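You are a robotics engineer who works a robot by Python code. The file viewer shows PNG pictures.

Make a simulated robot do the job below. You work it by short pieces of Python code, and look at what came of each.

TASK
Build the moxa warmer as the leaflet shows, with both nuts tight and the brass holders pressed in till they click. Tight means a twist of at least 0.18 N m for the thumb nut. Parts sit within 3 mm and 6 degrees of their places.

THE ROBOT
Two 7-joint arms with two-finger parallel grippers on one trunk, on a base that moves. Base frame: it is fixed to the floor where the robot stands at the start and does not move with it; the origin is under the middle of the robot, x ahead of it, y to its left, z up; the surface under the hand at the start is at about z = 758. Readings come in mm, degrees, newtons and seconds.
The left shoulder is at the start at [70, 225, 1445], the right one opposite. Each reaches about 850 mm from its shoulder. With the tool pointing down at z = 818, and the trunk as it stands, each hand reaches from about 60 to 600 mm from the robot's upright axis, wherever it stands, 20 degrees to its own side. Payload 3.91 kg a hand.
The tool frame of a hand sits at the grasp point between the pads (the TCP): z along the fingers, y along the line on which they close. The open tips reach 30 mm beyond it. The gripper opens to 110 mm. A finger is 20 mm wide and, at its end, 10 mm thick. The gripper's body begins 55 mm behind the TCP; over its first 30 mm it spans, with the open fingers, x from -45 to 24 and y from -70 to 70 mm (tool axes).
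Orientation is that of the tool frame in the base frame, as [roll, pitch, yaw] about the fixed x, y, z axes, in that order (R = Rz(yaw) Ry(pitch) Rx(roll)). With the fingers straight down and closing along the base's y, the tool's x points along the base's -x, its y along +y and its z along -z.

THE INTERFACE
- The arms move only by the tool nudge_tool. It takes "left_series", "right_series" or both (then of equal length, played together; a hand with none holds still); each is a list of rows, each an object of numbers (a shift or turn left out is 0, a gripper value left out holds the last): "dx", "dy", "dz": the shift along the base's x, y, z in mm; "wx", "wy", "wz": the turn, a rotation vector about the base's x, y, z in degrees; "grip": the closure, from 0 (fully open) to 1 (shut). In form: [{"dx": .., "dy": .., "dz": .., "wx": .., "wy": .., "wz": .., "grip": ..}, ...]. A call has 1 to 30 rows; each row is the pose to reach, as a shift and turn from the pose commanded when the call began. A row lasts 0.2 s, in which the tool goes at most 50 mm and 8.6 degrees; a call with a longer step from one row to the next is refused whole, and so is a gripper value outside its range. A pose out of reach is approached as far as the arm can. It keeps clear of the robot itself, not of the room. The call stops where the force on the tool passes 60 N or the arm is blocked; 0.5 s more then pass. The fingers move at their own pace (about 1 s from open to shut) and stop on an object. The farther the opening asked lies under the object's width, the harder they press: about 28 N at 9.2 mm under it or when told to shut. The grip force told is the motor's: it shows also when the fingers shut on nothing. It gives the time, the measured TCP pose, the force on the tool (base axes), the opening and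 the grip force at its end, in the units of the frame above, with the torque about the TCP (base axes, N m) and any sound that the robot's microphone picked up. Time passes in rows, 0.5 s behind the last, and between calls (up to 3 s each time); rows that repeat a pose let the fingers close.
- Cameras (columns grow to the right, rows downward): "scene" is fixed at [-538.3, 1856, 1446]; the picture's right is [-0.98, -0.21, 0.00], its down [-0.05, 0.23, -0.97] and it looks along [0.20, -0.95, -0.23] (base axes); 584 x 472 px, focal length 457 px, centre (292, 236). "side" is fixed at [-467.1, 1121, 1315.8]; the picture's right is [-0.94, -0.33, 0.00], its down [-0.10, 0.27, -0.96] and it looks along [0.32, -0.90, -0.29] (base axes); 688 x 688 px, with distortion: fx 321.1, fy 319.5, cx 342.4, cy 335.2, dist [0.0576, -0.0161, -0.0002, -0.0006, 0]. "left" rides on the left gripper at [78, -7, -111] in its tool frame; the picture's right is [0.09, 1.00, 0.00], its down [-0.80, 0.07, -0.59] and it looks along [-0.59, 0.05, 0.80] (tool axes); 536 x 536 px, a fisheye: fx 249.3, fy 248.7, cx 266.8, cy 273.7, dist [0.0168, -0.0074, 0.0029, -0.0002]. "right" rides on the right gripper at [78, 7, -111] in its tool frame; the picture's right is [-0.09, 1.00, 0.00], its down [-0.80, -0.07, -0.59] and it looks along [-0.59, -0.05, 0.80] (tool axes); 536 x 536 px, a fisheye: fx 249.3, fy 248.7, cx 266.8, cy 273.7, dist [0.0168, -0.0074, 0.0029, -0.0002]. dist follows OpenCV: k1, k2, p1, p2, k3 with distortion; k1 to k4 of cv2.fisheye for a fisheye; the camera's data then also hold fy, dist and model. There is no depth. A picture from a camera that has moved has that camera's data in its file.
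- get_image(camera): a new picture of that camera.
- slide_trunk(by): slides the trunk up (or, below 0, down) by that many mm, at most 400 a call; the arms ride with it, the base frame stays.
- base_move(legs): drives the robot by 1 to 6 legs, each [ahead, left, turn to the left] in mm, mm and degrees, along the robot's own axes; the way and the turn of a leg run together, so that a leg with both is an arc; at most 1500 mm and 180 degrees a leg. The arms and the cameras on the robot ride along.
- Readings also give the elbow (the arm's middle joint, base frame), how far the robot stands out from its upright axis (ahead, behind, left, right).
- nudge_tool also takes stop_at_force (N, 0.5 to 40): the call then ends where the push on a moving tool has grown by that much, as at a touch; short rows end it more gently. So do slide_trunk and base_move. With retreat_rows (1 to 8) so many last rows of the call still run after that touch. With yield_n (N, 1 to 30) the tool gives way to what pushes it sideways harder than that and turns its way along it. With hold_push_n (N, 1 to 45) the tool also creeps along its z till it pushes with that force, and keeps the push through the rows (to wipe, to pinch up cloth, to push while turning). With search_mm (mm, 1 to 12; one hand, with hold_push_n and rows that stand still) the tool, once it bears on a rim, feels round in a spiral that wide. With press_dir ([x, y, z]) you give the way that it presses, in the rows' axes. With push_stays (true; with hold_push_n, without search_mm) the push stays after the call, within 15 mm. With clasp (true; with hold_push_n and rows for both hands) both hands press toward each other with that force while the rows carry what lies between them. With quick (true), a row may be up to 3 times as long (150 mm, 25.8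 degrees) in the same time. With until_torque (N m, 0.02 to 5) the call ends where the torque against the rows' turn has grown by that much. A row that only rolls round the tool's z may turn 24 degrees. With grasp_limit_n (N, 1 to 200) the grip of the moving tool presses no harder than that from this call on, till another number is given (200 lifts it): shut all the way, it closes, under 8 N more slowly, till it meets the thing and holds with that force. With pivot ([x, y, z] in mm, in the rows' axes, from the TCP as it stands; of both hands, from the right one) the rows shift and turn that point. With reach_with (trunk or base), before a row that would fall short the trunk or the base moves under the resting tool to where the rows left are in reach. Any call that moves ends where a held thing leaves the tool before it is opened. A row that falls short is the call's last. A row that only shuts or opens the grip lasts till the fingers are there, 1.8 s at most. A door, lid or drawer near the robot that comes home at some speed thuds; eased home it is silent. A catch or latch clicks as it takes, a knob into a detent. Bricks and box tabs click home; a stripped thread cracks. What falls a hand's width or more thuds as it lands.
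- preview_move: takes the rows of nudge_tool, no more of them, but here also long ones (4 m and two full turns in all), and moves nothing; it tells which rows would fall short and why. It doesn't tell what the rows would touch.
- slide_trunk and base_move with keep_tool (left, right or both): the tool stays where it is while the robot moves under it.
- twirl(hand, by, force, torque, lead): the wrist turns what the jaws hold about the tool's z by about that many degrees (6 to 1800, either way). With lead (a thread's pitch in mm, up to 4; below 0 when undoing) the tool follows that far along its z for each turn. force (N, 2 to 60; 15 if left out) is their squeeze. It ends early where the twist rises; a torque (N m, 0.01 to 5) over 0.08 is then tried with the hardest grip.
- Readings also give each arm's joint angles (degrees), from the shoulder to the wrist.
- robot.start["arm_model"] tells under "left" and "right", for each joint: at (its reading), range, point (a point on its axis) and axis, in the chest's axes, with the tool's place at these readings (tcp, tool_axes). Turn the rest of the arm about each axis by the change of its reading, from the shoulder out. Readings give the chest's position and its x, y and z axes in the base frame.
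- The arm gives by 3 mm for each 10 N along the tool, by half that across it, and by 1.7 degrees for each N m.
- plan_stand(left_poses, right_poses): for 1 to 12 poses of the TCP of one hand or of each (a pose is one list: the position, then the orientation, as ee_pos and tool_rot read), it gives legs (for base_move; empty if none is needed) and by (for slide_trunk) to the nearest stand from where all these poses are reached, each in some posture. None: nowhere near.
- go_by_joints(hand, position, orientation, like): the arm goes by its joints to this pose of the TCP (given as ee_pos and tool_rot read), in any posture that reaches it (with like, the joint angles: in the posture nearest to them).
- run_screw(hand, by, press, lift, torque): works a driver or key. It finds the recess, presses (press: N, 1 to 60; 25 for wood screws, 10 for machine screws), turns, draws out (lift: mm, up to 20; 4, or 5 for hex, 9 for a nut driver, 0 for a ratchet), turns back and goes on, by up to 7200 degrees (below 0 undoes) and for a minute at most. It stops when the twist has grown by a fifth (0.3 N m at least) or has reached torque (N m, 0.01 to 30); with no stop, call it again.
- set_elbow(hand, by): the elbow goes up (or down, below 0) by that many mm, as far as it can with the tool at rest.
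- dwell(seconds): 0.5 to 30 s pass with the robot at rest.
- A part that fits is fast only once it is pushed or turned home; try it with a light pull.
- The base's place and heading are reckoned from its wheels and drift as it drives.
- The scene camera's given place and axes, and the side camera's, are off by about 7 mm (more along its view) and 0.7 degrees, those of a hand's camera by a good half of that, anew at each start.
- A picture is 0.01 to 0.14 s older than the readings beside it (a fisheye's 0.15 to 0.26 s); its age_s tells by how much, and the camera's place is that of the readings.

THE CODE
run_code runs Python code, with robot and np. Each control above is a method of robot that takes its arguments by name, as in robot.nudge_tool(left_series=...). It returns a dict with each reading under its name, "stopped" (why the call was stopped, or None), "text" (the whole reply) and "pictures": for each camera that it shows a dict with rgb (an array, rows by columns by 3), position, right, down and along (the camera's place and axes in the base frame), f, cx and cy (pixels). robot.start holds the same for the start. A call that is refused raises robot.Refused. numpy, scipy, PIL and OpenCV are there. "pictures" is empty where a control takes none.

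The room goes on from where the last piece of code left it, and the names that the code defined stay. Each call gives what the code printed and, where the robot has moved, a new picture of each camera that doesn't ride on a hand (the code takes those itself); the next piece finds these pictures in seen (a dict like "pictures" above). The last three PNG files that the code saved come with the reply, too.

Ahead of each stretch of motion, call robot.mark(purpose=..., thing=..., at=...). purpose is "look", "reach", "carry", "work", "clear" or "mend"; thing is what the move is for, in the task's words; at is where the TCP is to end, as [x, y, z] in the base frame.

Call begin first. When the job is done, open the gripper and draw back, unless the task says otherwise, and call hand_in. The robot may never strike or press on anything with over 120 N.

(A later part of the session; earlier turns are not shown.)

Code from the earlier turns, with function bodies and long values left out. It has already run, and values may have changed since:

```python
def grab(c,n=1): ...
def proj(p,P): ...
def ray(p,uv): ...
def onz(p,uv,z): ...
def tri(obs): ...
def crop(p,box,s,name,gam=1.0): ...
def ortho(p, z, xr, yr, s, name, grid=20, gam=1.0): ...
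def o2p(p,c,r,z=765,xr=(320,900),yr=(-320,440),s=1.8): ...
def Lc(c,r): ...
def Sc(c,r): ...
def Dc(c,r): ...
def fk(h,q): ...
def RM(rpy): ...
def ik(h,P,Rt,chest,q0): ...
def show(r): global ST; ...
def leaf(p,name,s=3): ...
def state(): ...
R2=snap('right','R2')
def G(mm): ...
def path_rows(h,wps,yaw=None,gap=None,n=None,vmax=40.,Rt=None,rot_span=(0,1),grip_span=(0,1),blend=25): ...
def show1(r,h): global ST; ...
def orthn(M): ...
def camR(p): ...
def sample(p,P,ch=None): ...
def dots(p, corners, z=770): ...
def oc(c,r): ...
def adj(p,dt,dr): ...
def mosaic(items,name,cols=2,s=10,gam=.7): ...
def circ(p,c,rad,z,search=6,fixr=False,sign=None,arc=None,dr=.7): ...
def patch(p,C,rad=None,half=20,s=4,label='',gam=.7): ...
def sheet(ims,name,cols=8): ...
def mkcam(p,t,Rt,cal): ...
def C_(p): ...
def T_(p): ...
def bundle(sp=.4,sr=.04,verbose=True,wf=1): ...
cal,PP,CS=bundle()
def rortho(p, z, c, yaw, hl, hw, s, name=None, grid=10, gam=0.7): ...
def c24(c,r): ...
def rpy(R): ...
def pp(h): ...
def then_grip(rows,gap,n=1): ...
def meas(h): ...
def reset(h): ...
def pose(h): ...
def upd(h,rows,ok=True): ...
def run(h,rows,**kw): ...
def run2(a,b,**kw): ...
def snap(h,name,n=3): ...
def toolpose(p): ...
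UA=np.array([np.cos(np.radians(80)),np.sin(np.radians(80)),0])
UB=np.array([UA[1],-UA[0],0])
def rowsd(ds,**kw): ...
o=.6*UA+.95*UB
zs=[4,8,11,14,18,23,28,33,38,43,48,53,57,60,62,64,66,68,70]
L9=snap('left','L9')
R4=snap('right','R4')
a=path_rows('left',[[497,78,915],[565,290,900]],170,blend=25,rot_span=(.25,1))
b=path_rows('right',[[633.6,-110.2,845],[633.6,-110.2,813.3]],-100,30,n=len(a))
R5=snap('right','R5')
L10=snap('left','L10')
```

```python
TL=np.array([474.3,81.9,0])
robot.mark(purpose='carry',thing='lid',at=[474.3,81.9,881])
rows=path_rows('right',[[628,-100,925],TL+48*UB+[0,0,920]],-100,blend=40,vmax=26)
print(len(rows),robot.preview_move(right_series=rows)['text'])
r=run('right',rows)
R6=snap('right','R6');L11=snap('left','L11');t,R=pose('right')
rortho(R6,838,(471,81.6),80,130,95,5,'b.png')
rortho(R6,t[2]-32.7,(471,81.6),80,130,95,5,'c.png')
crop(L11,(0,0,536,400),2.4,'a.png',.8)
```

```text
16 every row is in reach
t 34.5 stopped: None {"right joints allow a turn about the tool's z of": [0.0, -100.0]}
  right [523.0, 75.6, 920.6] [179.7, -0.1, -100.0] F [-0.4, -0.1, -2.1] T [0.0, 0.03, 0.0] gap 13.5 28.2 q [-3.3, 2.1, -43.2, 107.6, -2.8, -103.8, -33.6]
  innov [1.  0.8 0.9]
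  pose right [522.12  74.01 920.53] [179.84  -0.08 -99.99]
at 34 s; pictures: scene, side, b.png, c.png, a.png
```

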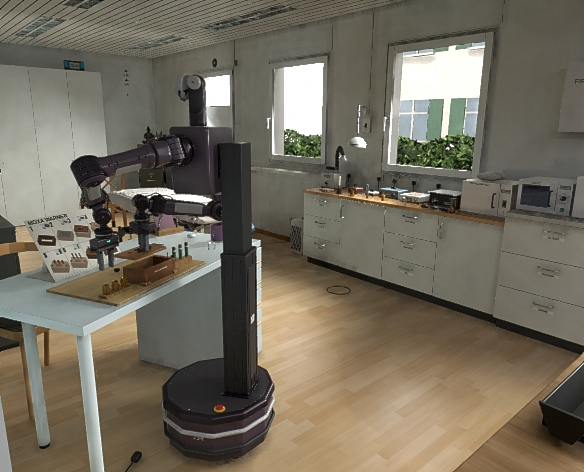

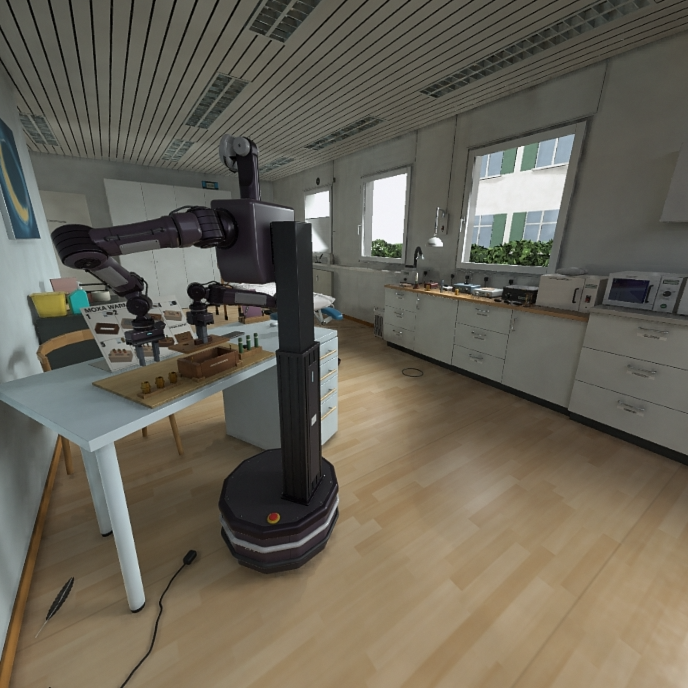

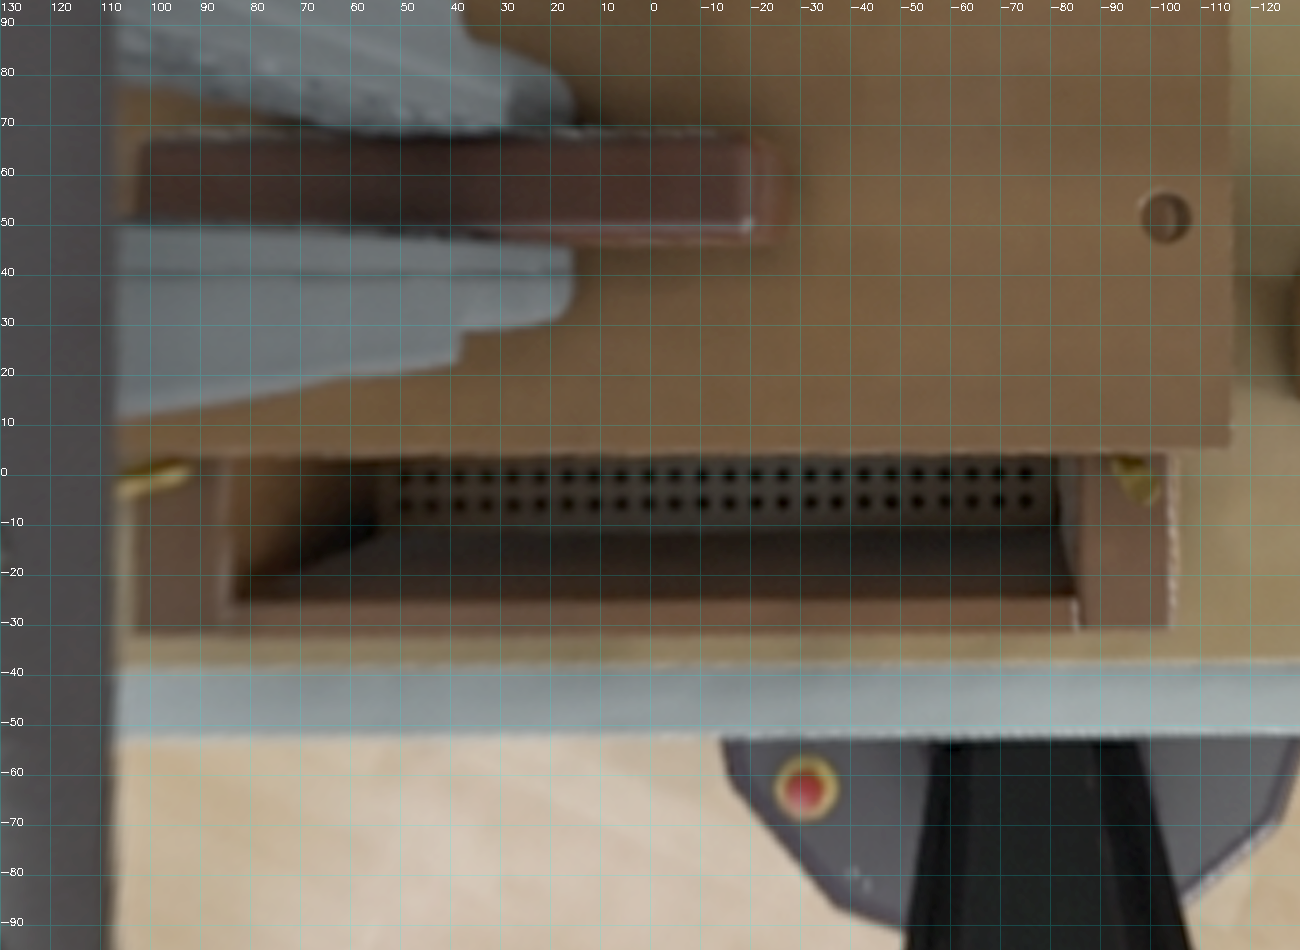

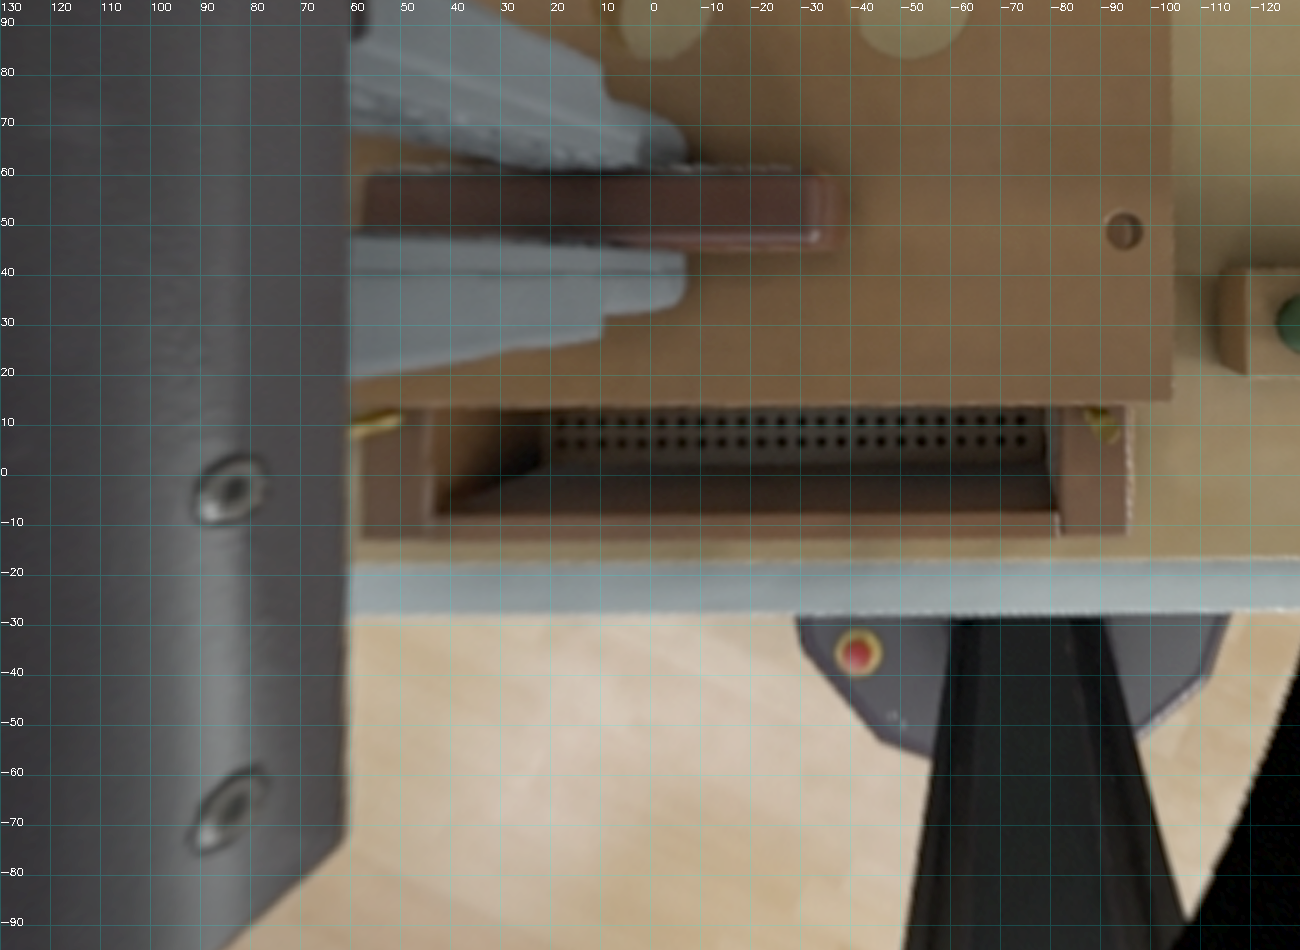

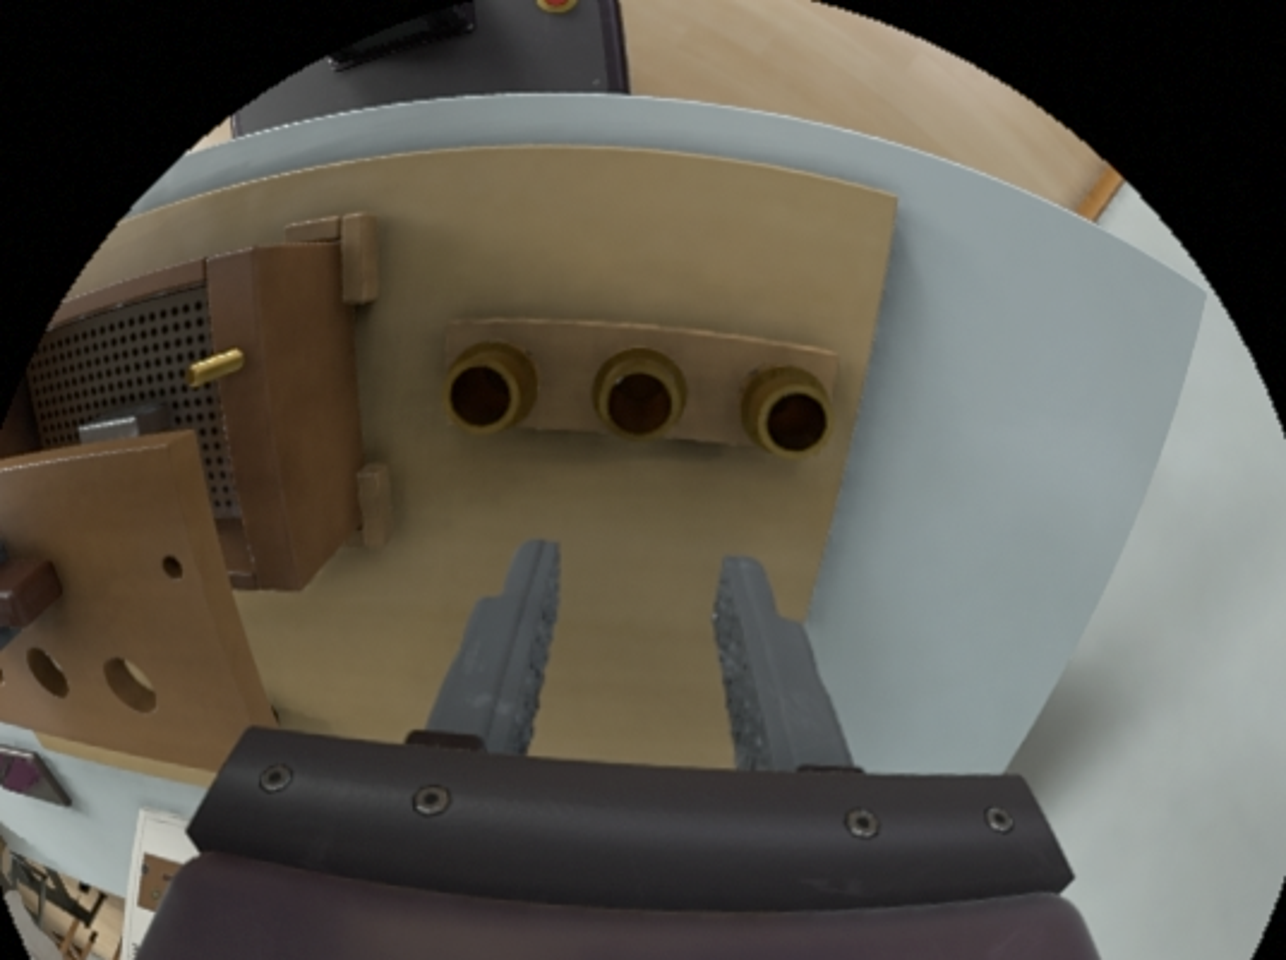

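```python
t,R=pose('right')
rows=path_rows('right',[t-40*UB-[0,0,4],t-45.4*UB-[0,0,10.5]],vmax=14)
print(robot.preview_move(right_series=rows)['text'])
r=run('right',rows)
R7=snap('right','R7');L12=snap('left','L12');t,R=pose('right')
SR=np.array([471,81.6,0])-94.8*UA+3.3*UB;SL=SR+190*UA
i1=rortho(R7,t[2]-32.7,SR,80,20,20,14,grid=5);i2=rortho(L12,t[2]-32.7,SL,80,20,20,14,grid=5);i3=rortho(L11,863,SL,80,20,20,14,grid=5);i4=rortho(L11,838,SL,80,20,20,14,grid=5)
sheet([i1,i2,i3,i4],'b.png',2)
crop(L12,(0,50,268,300),4,'a.png',.8)
```

```text
every row is in reach
t 35.8 stopped: None {"right joints allow a turn about the tool's z of": [0.0, -170.0]}
  right [477.2, 82.1, 909.2] [179.8, -0.1, -100.0] F [-0.5, 0.2, -1.3] T [-0.01, 0.04, -0.03] gap 13.5 28.4 q [-3.5, 8.3, -53.9, 110.7, 9.7, -102.0, -34.8]
  innov [-0.8 -0.5  0.3]
  pose right [477.01  81.66 910.16] [179.86  -0.09 -99.99]
at 36 s; pictures: scene, side, b.png, a.png
```

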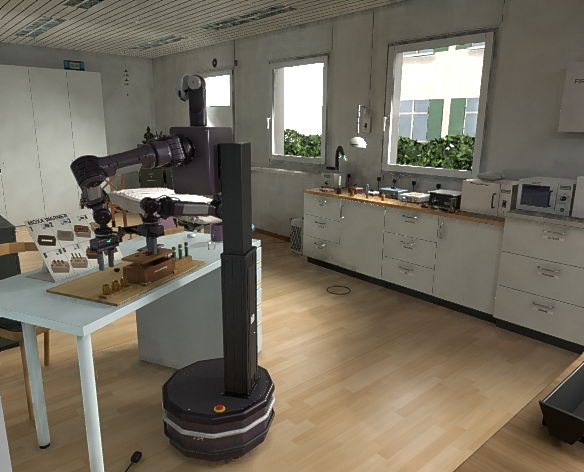

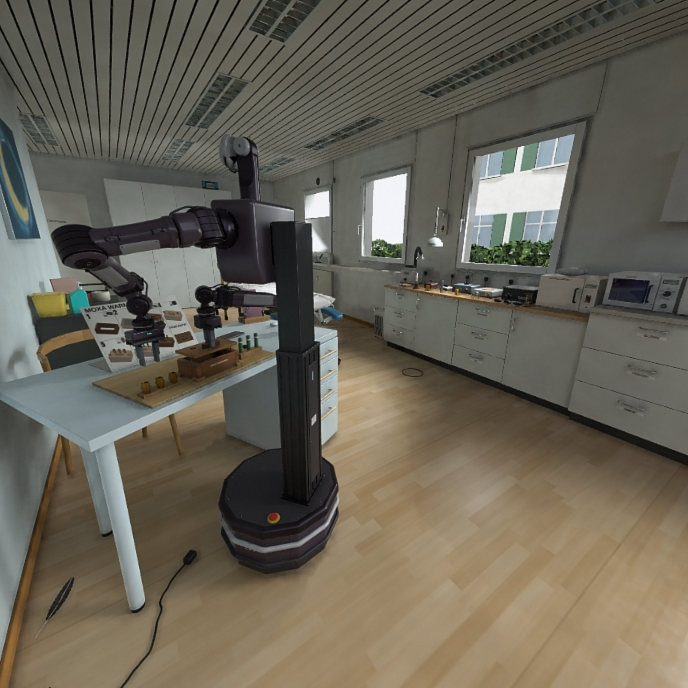

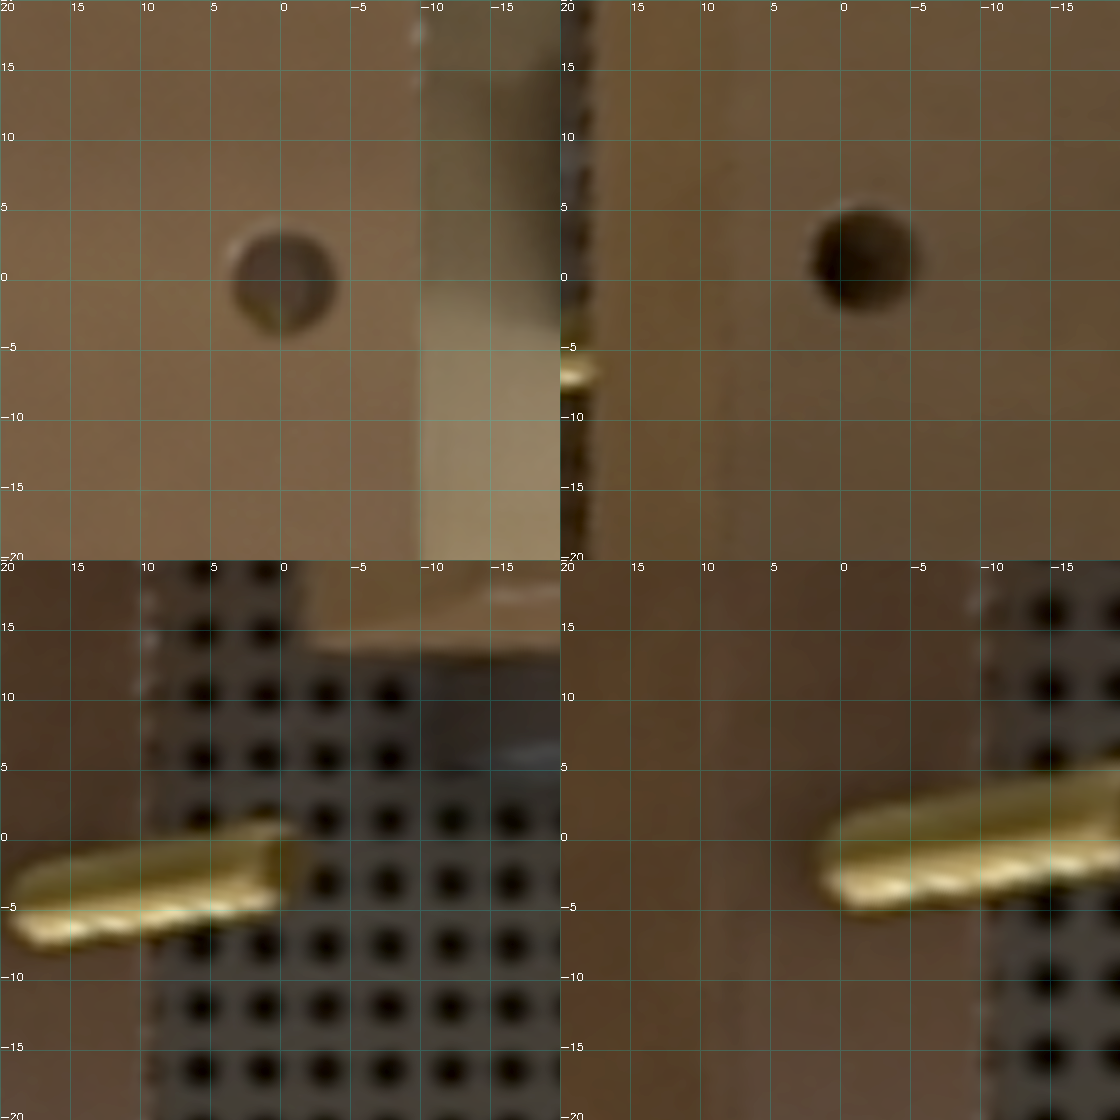

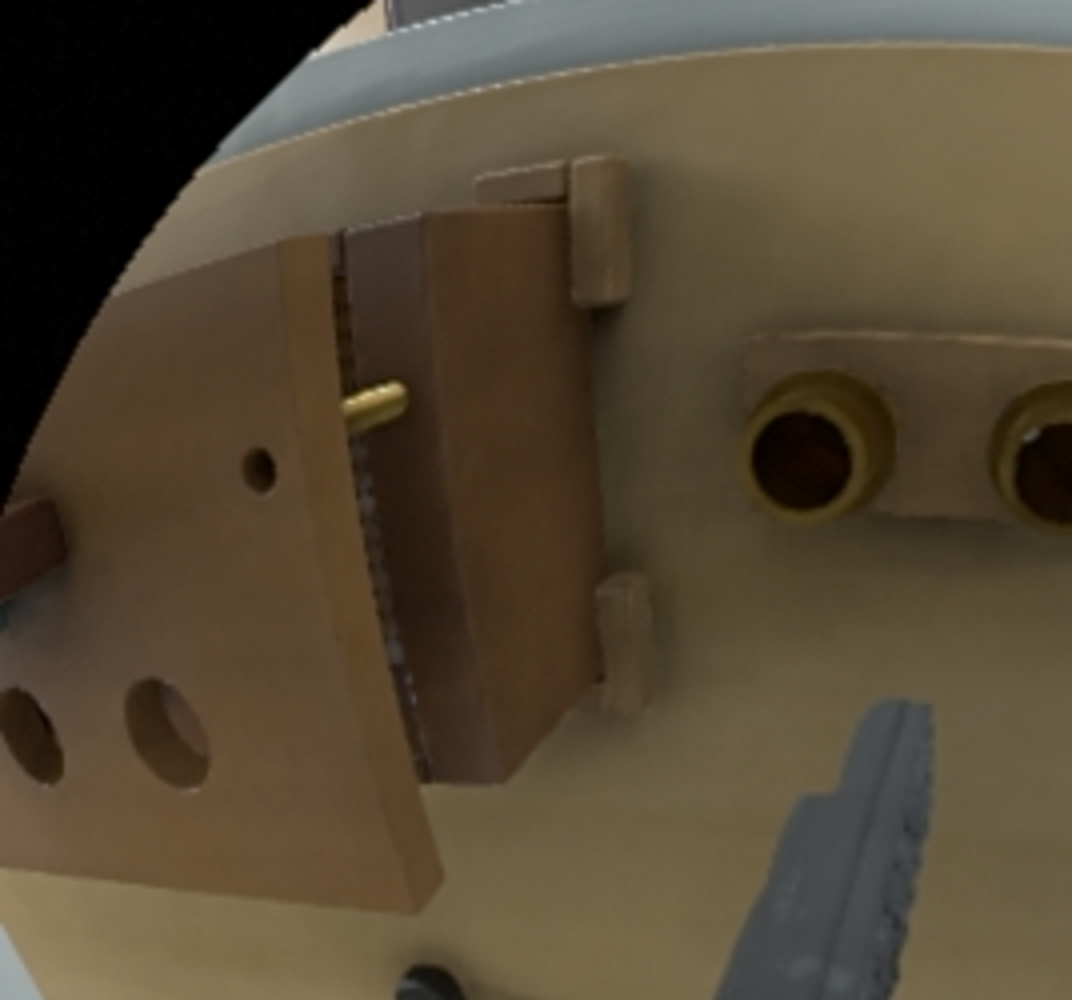

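```python
i1=rortho(R6,769,(440,-40),80,100,80,3.2);i2=rortho(R7,769,(440,-40),80,100,80,3.2)
i3=rortho(R6,866,(440,-40),80,100,80,3.2);i4=rortho(R7,866,(440,-40),80,100,80,3.2)
sheet([i1,i2,i3,i4],'a.png',2)
R7=snap('right','R7',8)
im=rortho(R7,t[2]-32.7,SR,80,8,8,40,grid=0,gam=1).astype(float)
im2=rortho(R6,863,SR,80,8,8,40,grid=0,gam=1).astype(float)
def enh(im): 
    m=im.mean((0,1));return np.clip((im-m)*4+128,0,255).astype(np.uint8)
sheet([enh(im),enh(im2)],'b.png',2)
for p,z in((L11,920.53-32.7),(L12,t[2]-32.7)):
    c=circ(p,SL+(45*UB if p is L11 else 0),3.7,z,sign=1)[0];print((c-SL)@UA,(c-SL)@UB)
```

```text
-0.36395241270975304 44.5702077370898
-1.7014569573974123 1.3963606543016094
at 36 s; pictures: a.png, b.png
```

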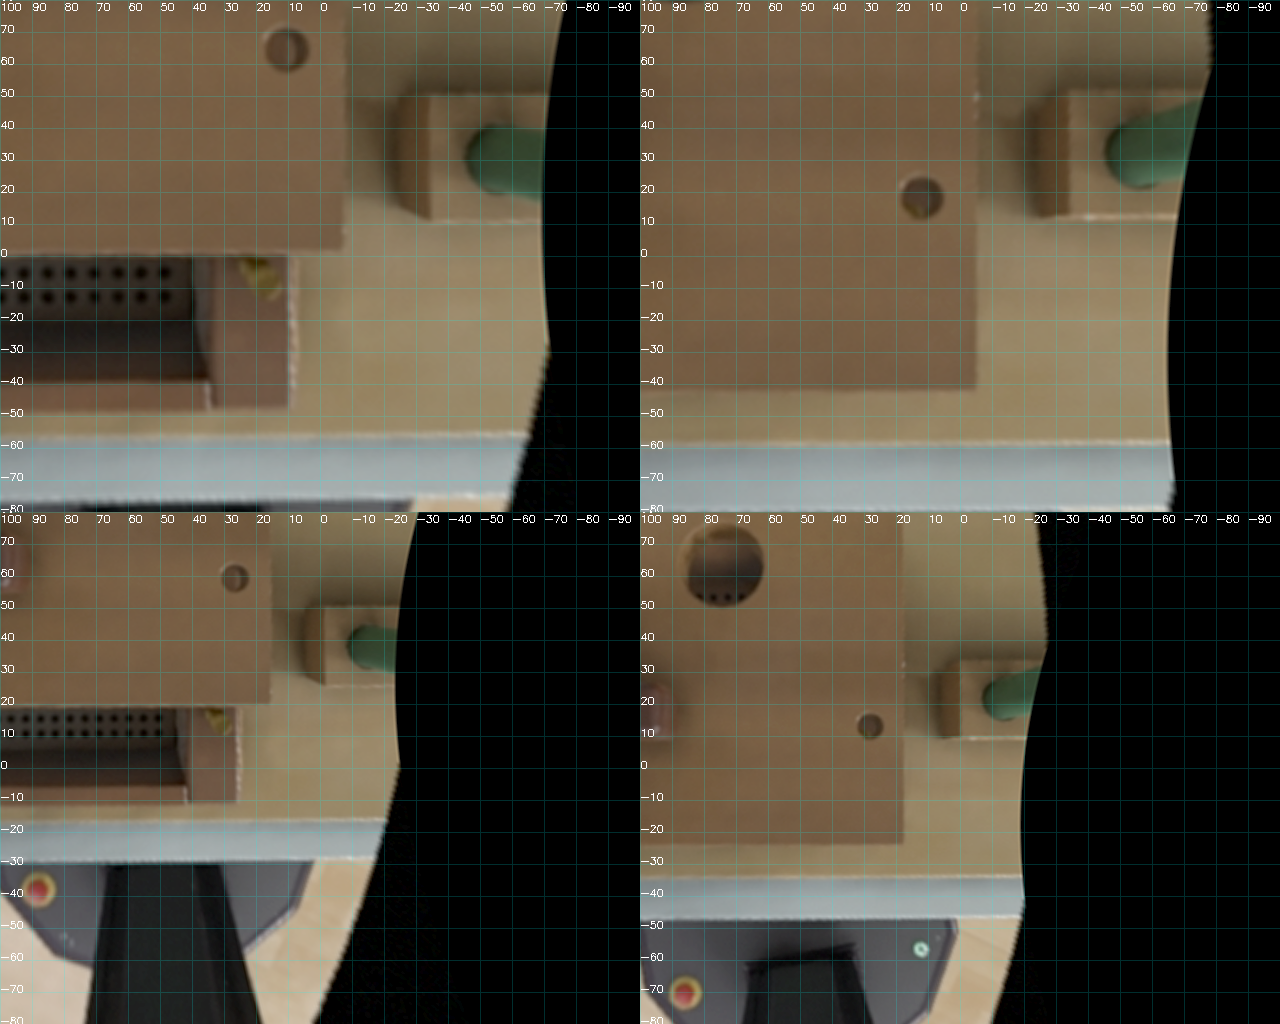

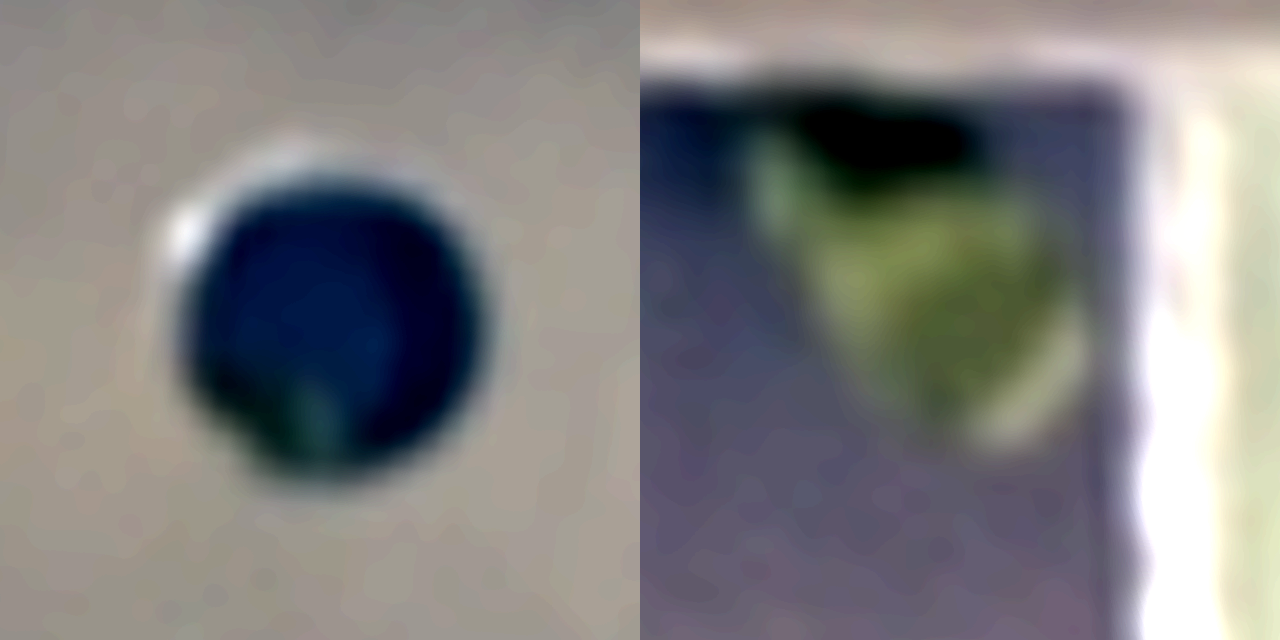

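```python
o=.6*UA-3.3*UB-[0,0,1.5]
r=run('right',rowsd([o*.6,o]))
R8=snap('right','R8',6);L13=snap('left','L13');t,R=pose('right')
cR=circ(R8,SR,3.7,t[2]-32.7,sign=1)[0]
i1=enh(rortho(R8,t[2]-32.7,cR,80,8,8,35,grid=0,gam=1).astype(float));i2=rortho(L13,t[2]-32.7,SL,80,20,20,14,grid=5)
sheet([i1,i2],'b.png',2)
c=circ(L13,SL,3.7,t[2]-32.7,sign=1)[0];print((c-SL)@UA,(c-SL)@UB)
```

```text
t 36.4 stopped: None {"right joints allow a turn about the tool's z of": [0.0, -170.0]}
  right [475.3, 84.2, 908.6] [179.7, -0.1, -100.0] F [0.8, 1.1, -2.1] T [-0.02, 0.0, 0.01] gap 13.5 28.6 q [-3.5, 8.4, -54.5, 110.6, 9.7, -101.9, -34.2]
  innov [0.5 1.1 0.1]
  pose right [474.04  83.22 908.71] [179.83  -0.12 -99.98]
0.02864957732178447 -2.4649104565445286
at 36 s; pictures: scene, side, b.png
```

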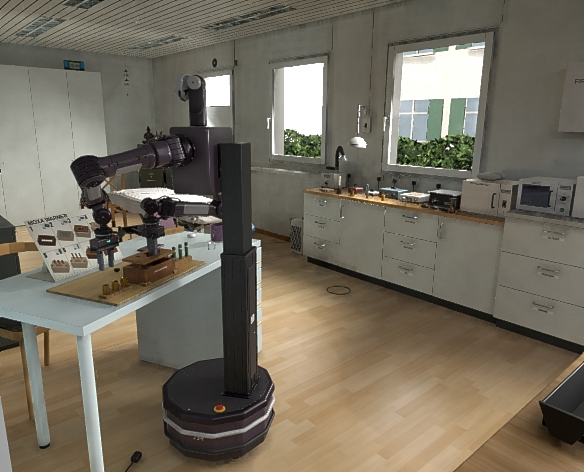

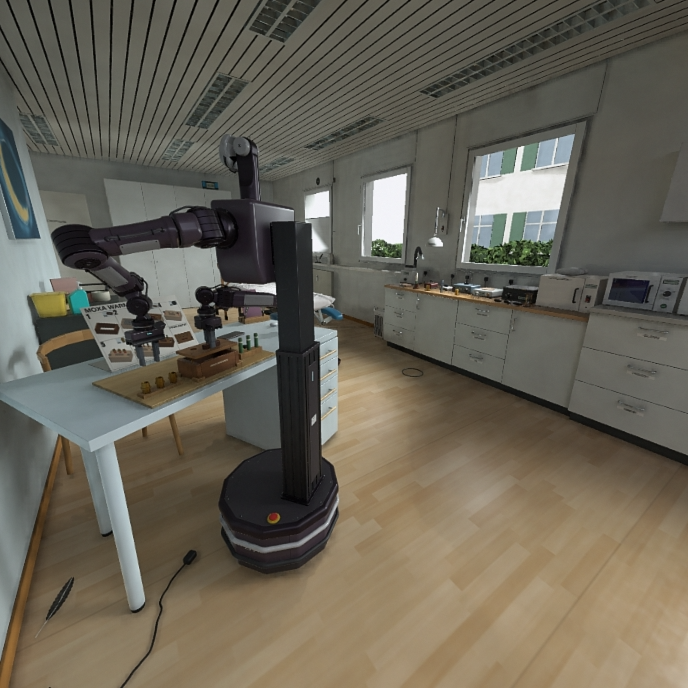

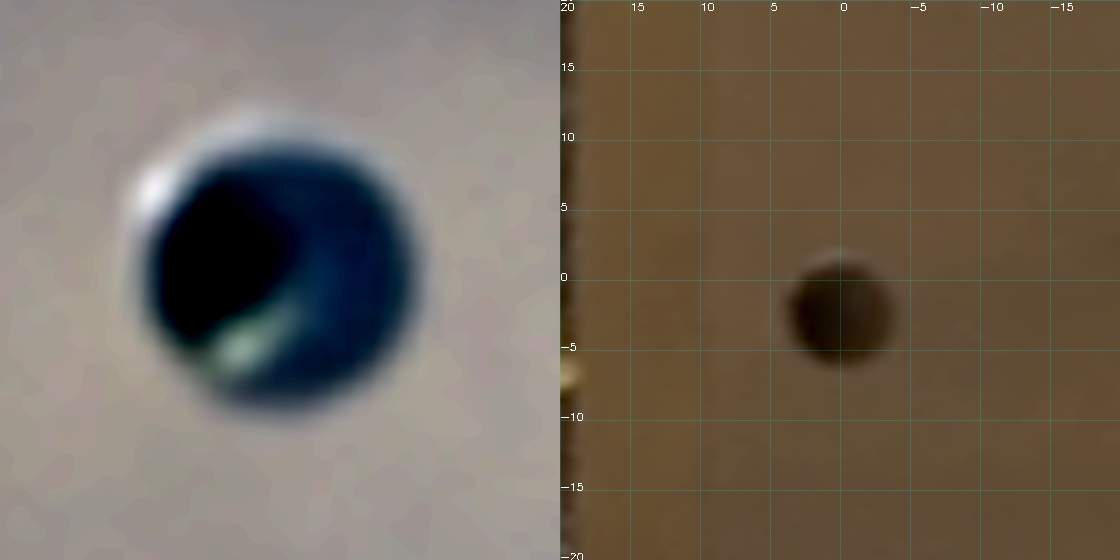

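```python
o=.6*UB
zs=[1,2.5,4,6,8,11,15,19,23,26,28,30,32,34]
r=run('right',rowsd([o-[0,0,z] for z in zs]),stop_at_force=5)
R9=snap('right','R9');L14=snap('left','L14');t,R=pose('right')
crop(L14,(0,50,268,300),4,'a.png',.8);crop(R9,(0,0,536,400),2.4,'b.png',.8)
```

```text
t 37.7 stopped: stopped in row 4 (right hand): the force on the tool changed by as much as was asked; the commanded pose now lies on the row's line, as far along as the tool got {"right joints allow a turn about the tool's z of": [0.0, -170.0], 'stopped in row 4 (right hand)': "the force on the tool changed by as much as was asked; the commanded pose now lies on the row's line, as far along as the tool got"}
  right [475.6, 82.6, 906.4] [179.8, -0.2, -100.0] F [0.4, -0.2, -1.9] T [0.04, 0.04, 0.02] gap 13.5 28.0 q [-3.6, 8.4, -54.3, 110.3, 9.7, -101.6, -34.4]
  pose right [474.41  82.37 906.61] [179.85  -0.16 -99.93]
at 38 s; pictures: scene, side, a.png, b.png
```

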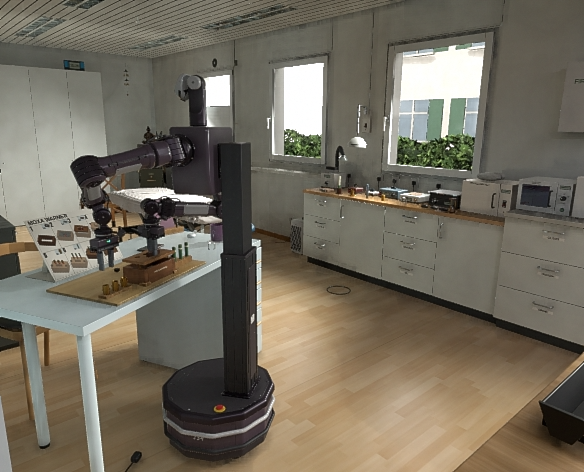

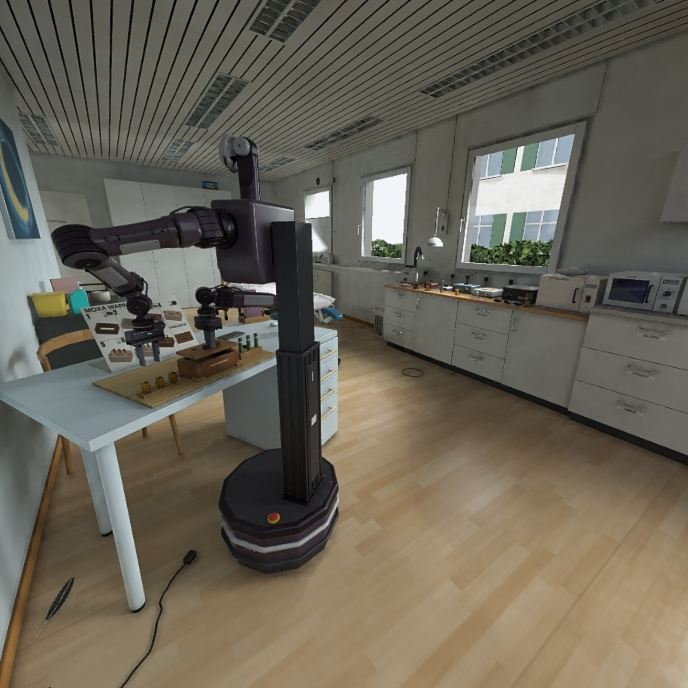

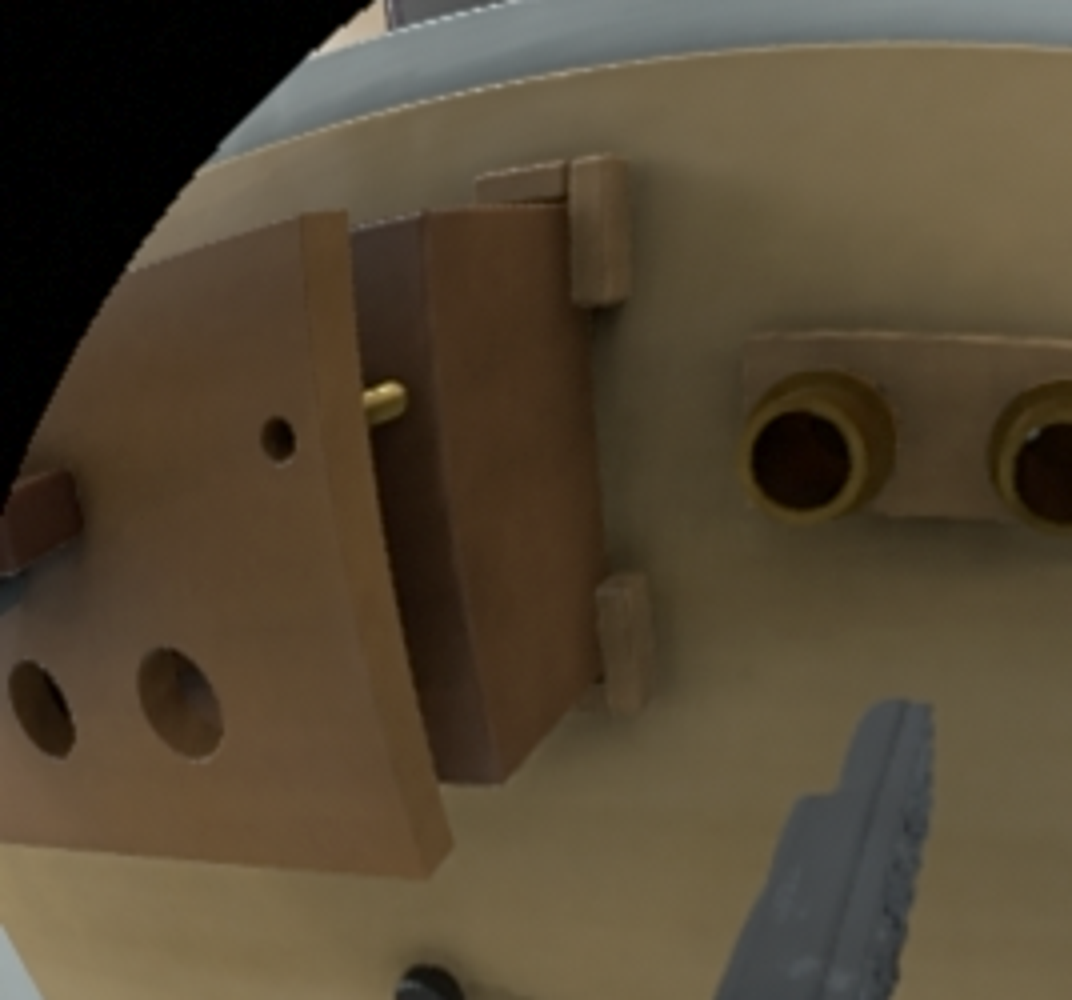

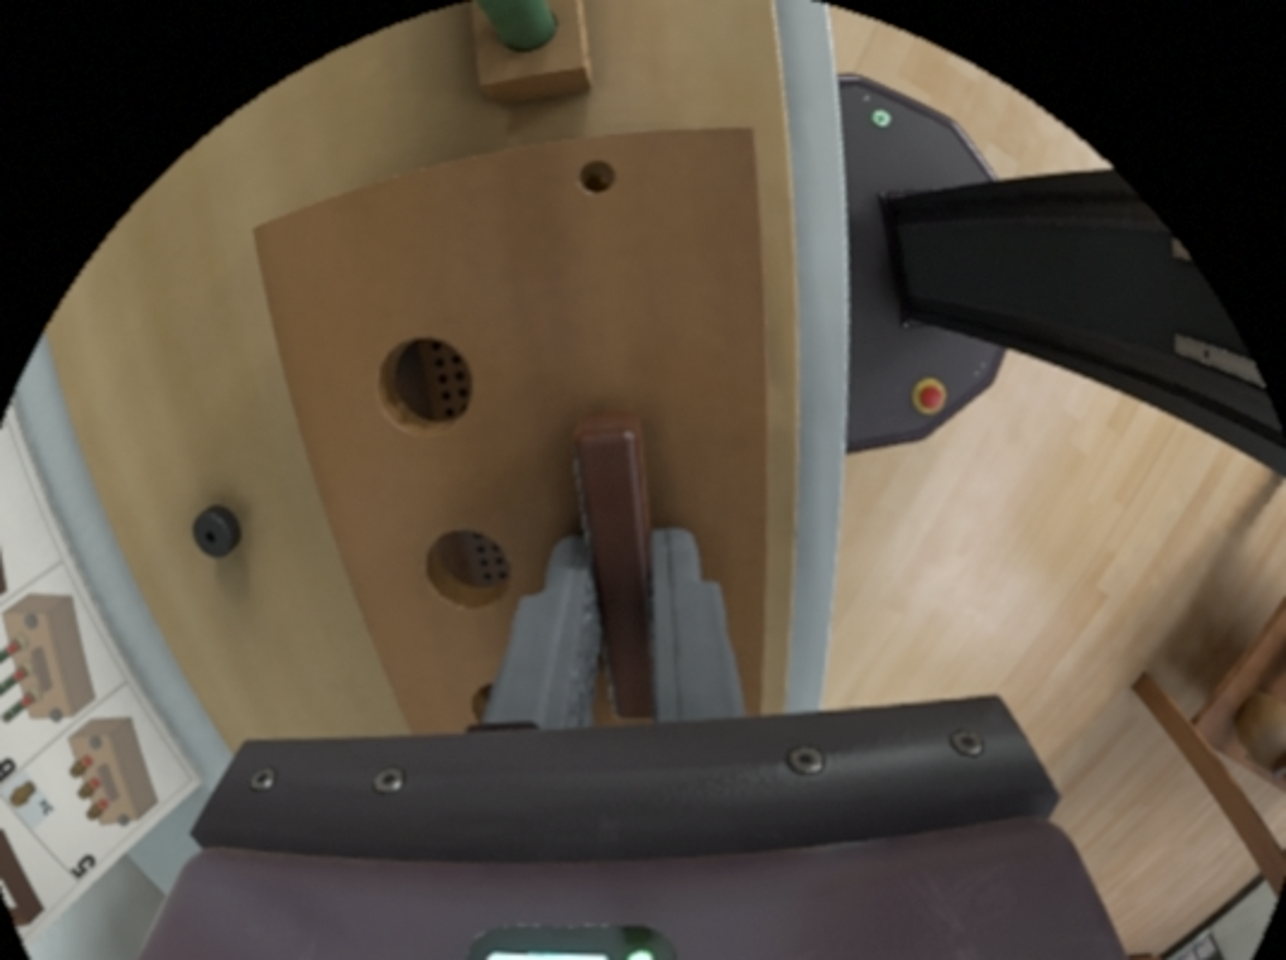

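```python
R9=snap('right','R9',8);L14=snap('left','L14',6)
for n in('R5','R6','R8','R9'):
    p=T_(n);print(n,[np.r_[circ(p,c,rd,32.7,search=3)[:2][0][:2],circ(p,c,rd,32.7,search=3)[1]].round(2) for c,rd in(((96,3),3.7),((53,-44),12))])
cR=circ(R9,SR,3.7,t[2]-32.7,sign=1)[0]
i1=enh(rortho(R9,t[2]-32.7,cR,80,8,8,35,grid=0,gam=1).astype(float));i2=rortho(R9,t[2]-32.7,cR,80,8,8,35,grid=1,gam=.5)
sheet([i1,i2],'b.png',2)
c=circ(L14,SL,3.7,t[2]-32.7,sign=1)[0];print((c-SL)@UA,(c-SL)@UB)
sheet([rortho(L14,t[2]-32.7,SL+25*UB,80,30,70,7,grid=5),rortho(L14,t[2]-42.7,SL+25*UB,80,30,70,7,grid=5),rortho(L10,838,SL+25*UB,80,30,70,7,grid=5)],'a.png',3)
print((L14['position']-SL)@UA,(L14['position']-SL)@UB,L14['position'][2])
```

```text
R5 [array([96.2 ,  2.93,  3.61]), array([ 53.51, -43.74,  12.01])]
R6 [array([96.16,  2.83,  3.73]), array([ 53.76, -43.89,  11.88])]
R8 [array([96.11,  2.89,  3.73]), array([ 53.8 , -43.77,  11.77])]
R9 [array([96.2 ,  2.79,  3.69]), array([ 53.68, -43.79,  11.85])]
0.302868959012795 -2.4897268639294308
120.66571029671424 -22.443434382583927 1003.6318618173907
at 38 s; pictures: b.png, a.png
```

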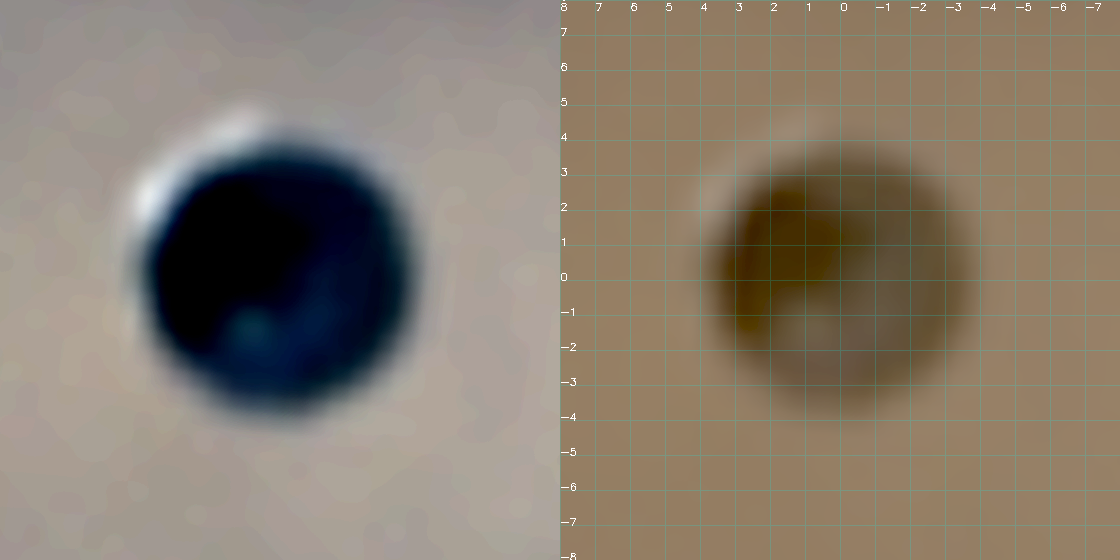

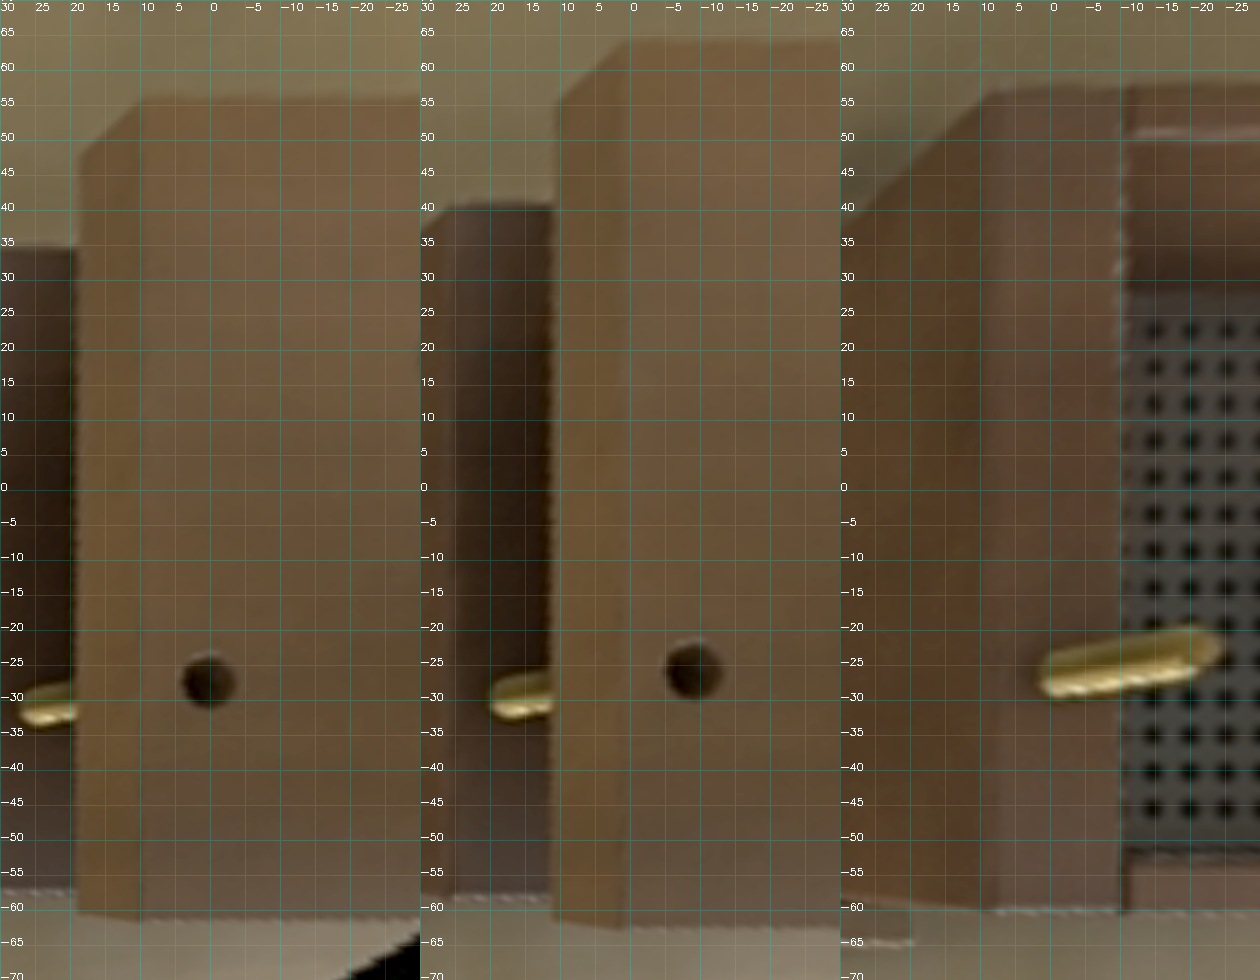

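```python
o=1.6*UB-.2*UA
zs=[-.3,0,1.5,3,5,8,12,16,20,23,25,27,29,31]
r=run('right',rowsd([o-[0,0,z] for z in zs]),stop_at_force=5)
R9=snap('right','R9',6);L14=snap('left','L14');t,R=pose('right')
crop(L14,(0,50,268,300),4,'a.png',.8)
cR=circ(R9,SR,3.7,t[2]-32.7,sign=1)[0]
i1=enh(rortho(R9,t[2]-32.7,cR,80,8,8,35,grid=0,gam=1).astype(float));i2=rortho(R9,t[2]-32.7,cR,80,8,8,35,grid=1,gam=.5)
sheet([i1,i2],'b.png',2)
c=circ(L14,SL,3.7,t[2]-32.7,sign=1)[0];print((c-SL)@UA,(c-SL)@UB)
```

```text
t 40.8 stopped: stopped in row 13 (right hand): the force on the tool changed by as much as was asked; the commanded pose now lies on the row's line, as far along as the tool got {"right joints allow a turn about the tool's z of": [0.0, -180.0], 'stopped in row 13 (right hand)': "the force on the tool changed by as much as was asked; the commanded pose now lies on the row's line, as far along as the tool got"}
  right [476.3, 83.1, 884.3] [179.8, 0.0, -100.0] F [-0.7, 0.6, -1.0] T [0.1, -0.04, -0.05] gap 13.5 28.3 q [-4.6, 8.4, -53.5, 107.1, 9.4, -97.6, -35.0]
  pose right [475.95  82.49 883.36] [179.87   0.01 -99.95]
0.1170417334562944 -0.16996131661787472
at 41 s; pictures: scene, side, a.png, b.png
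```

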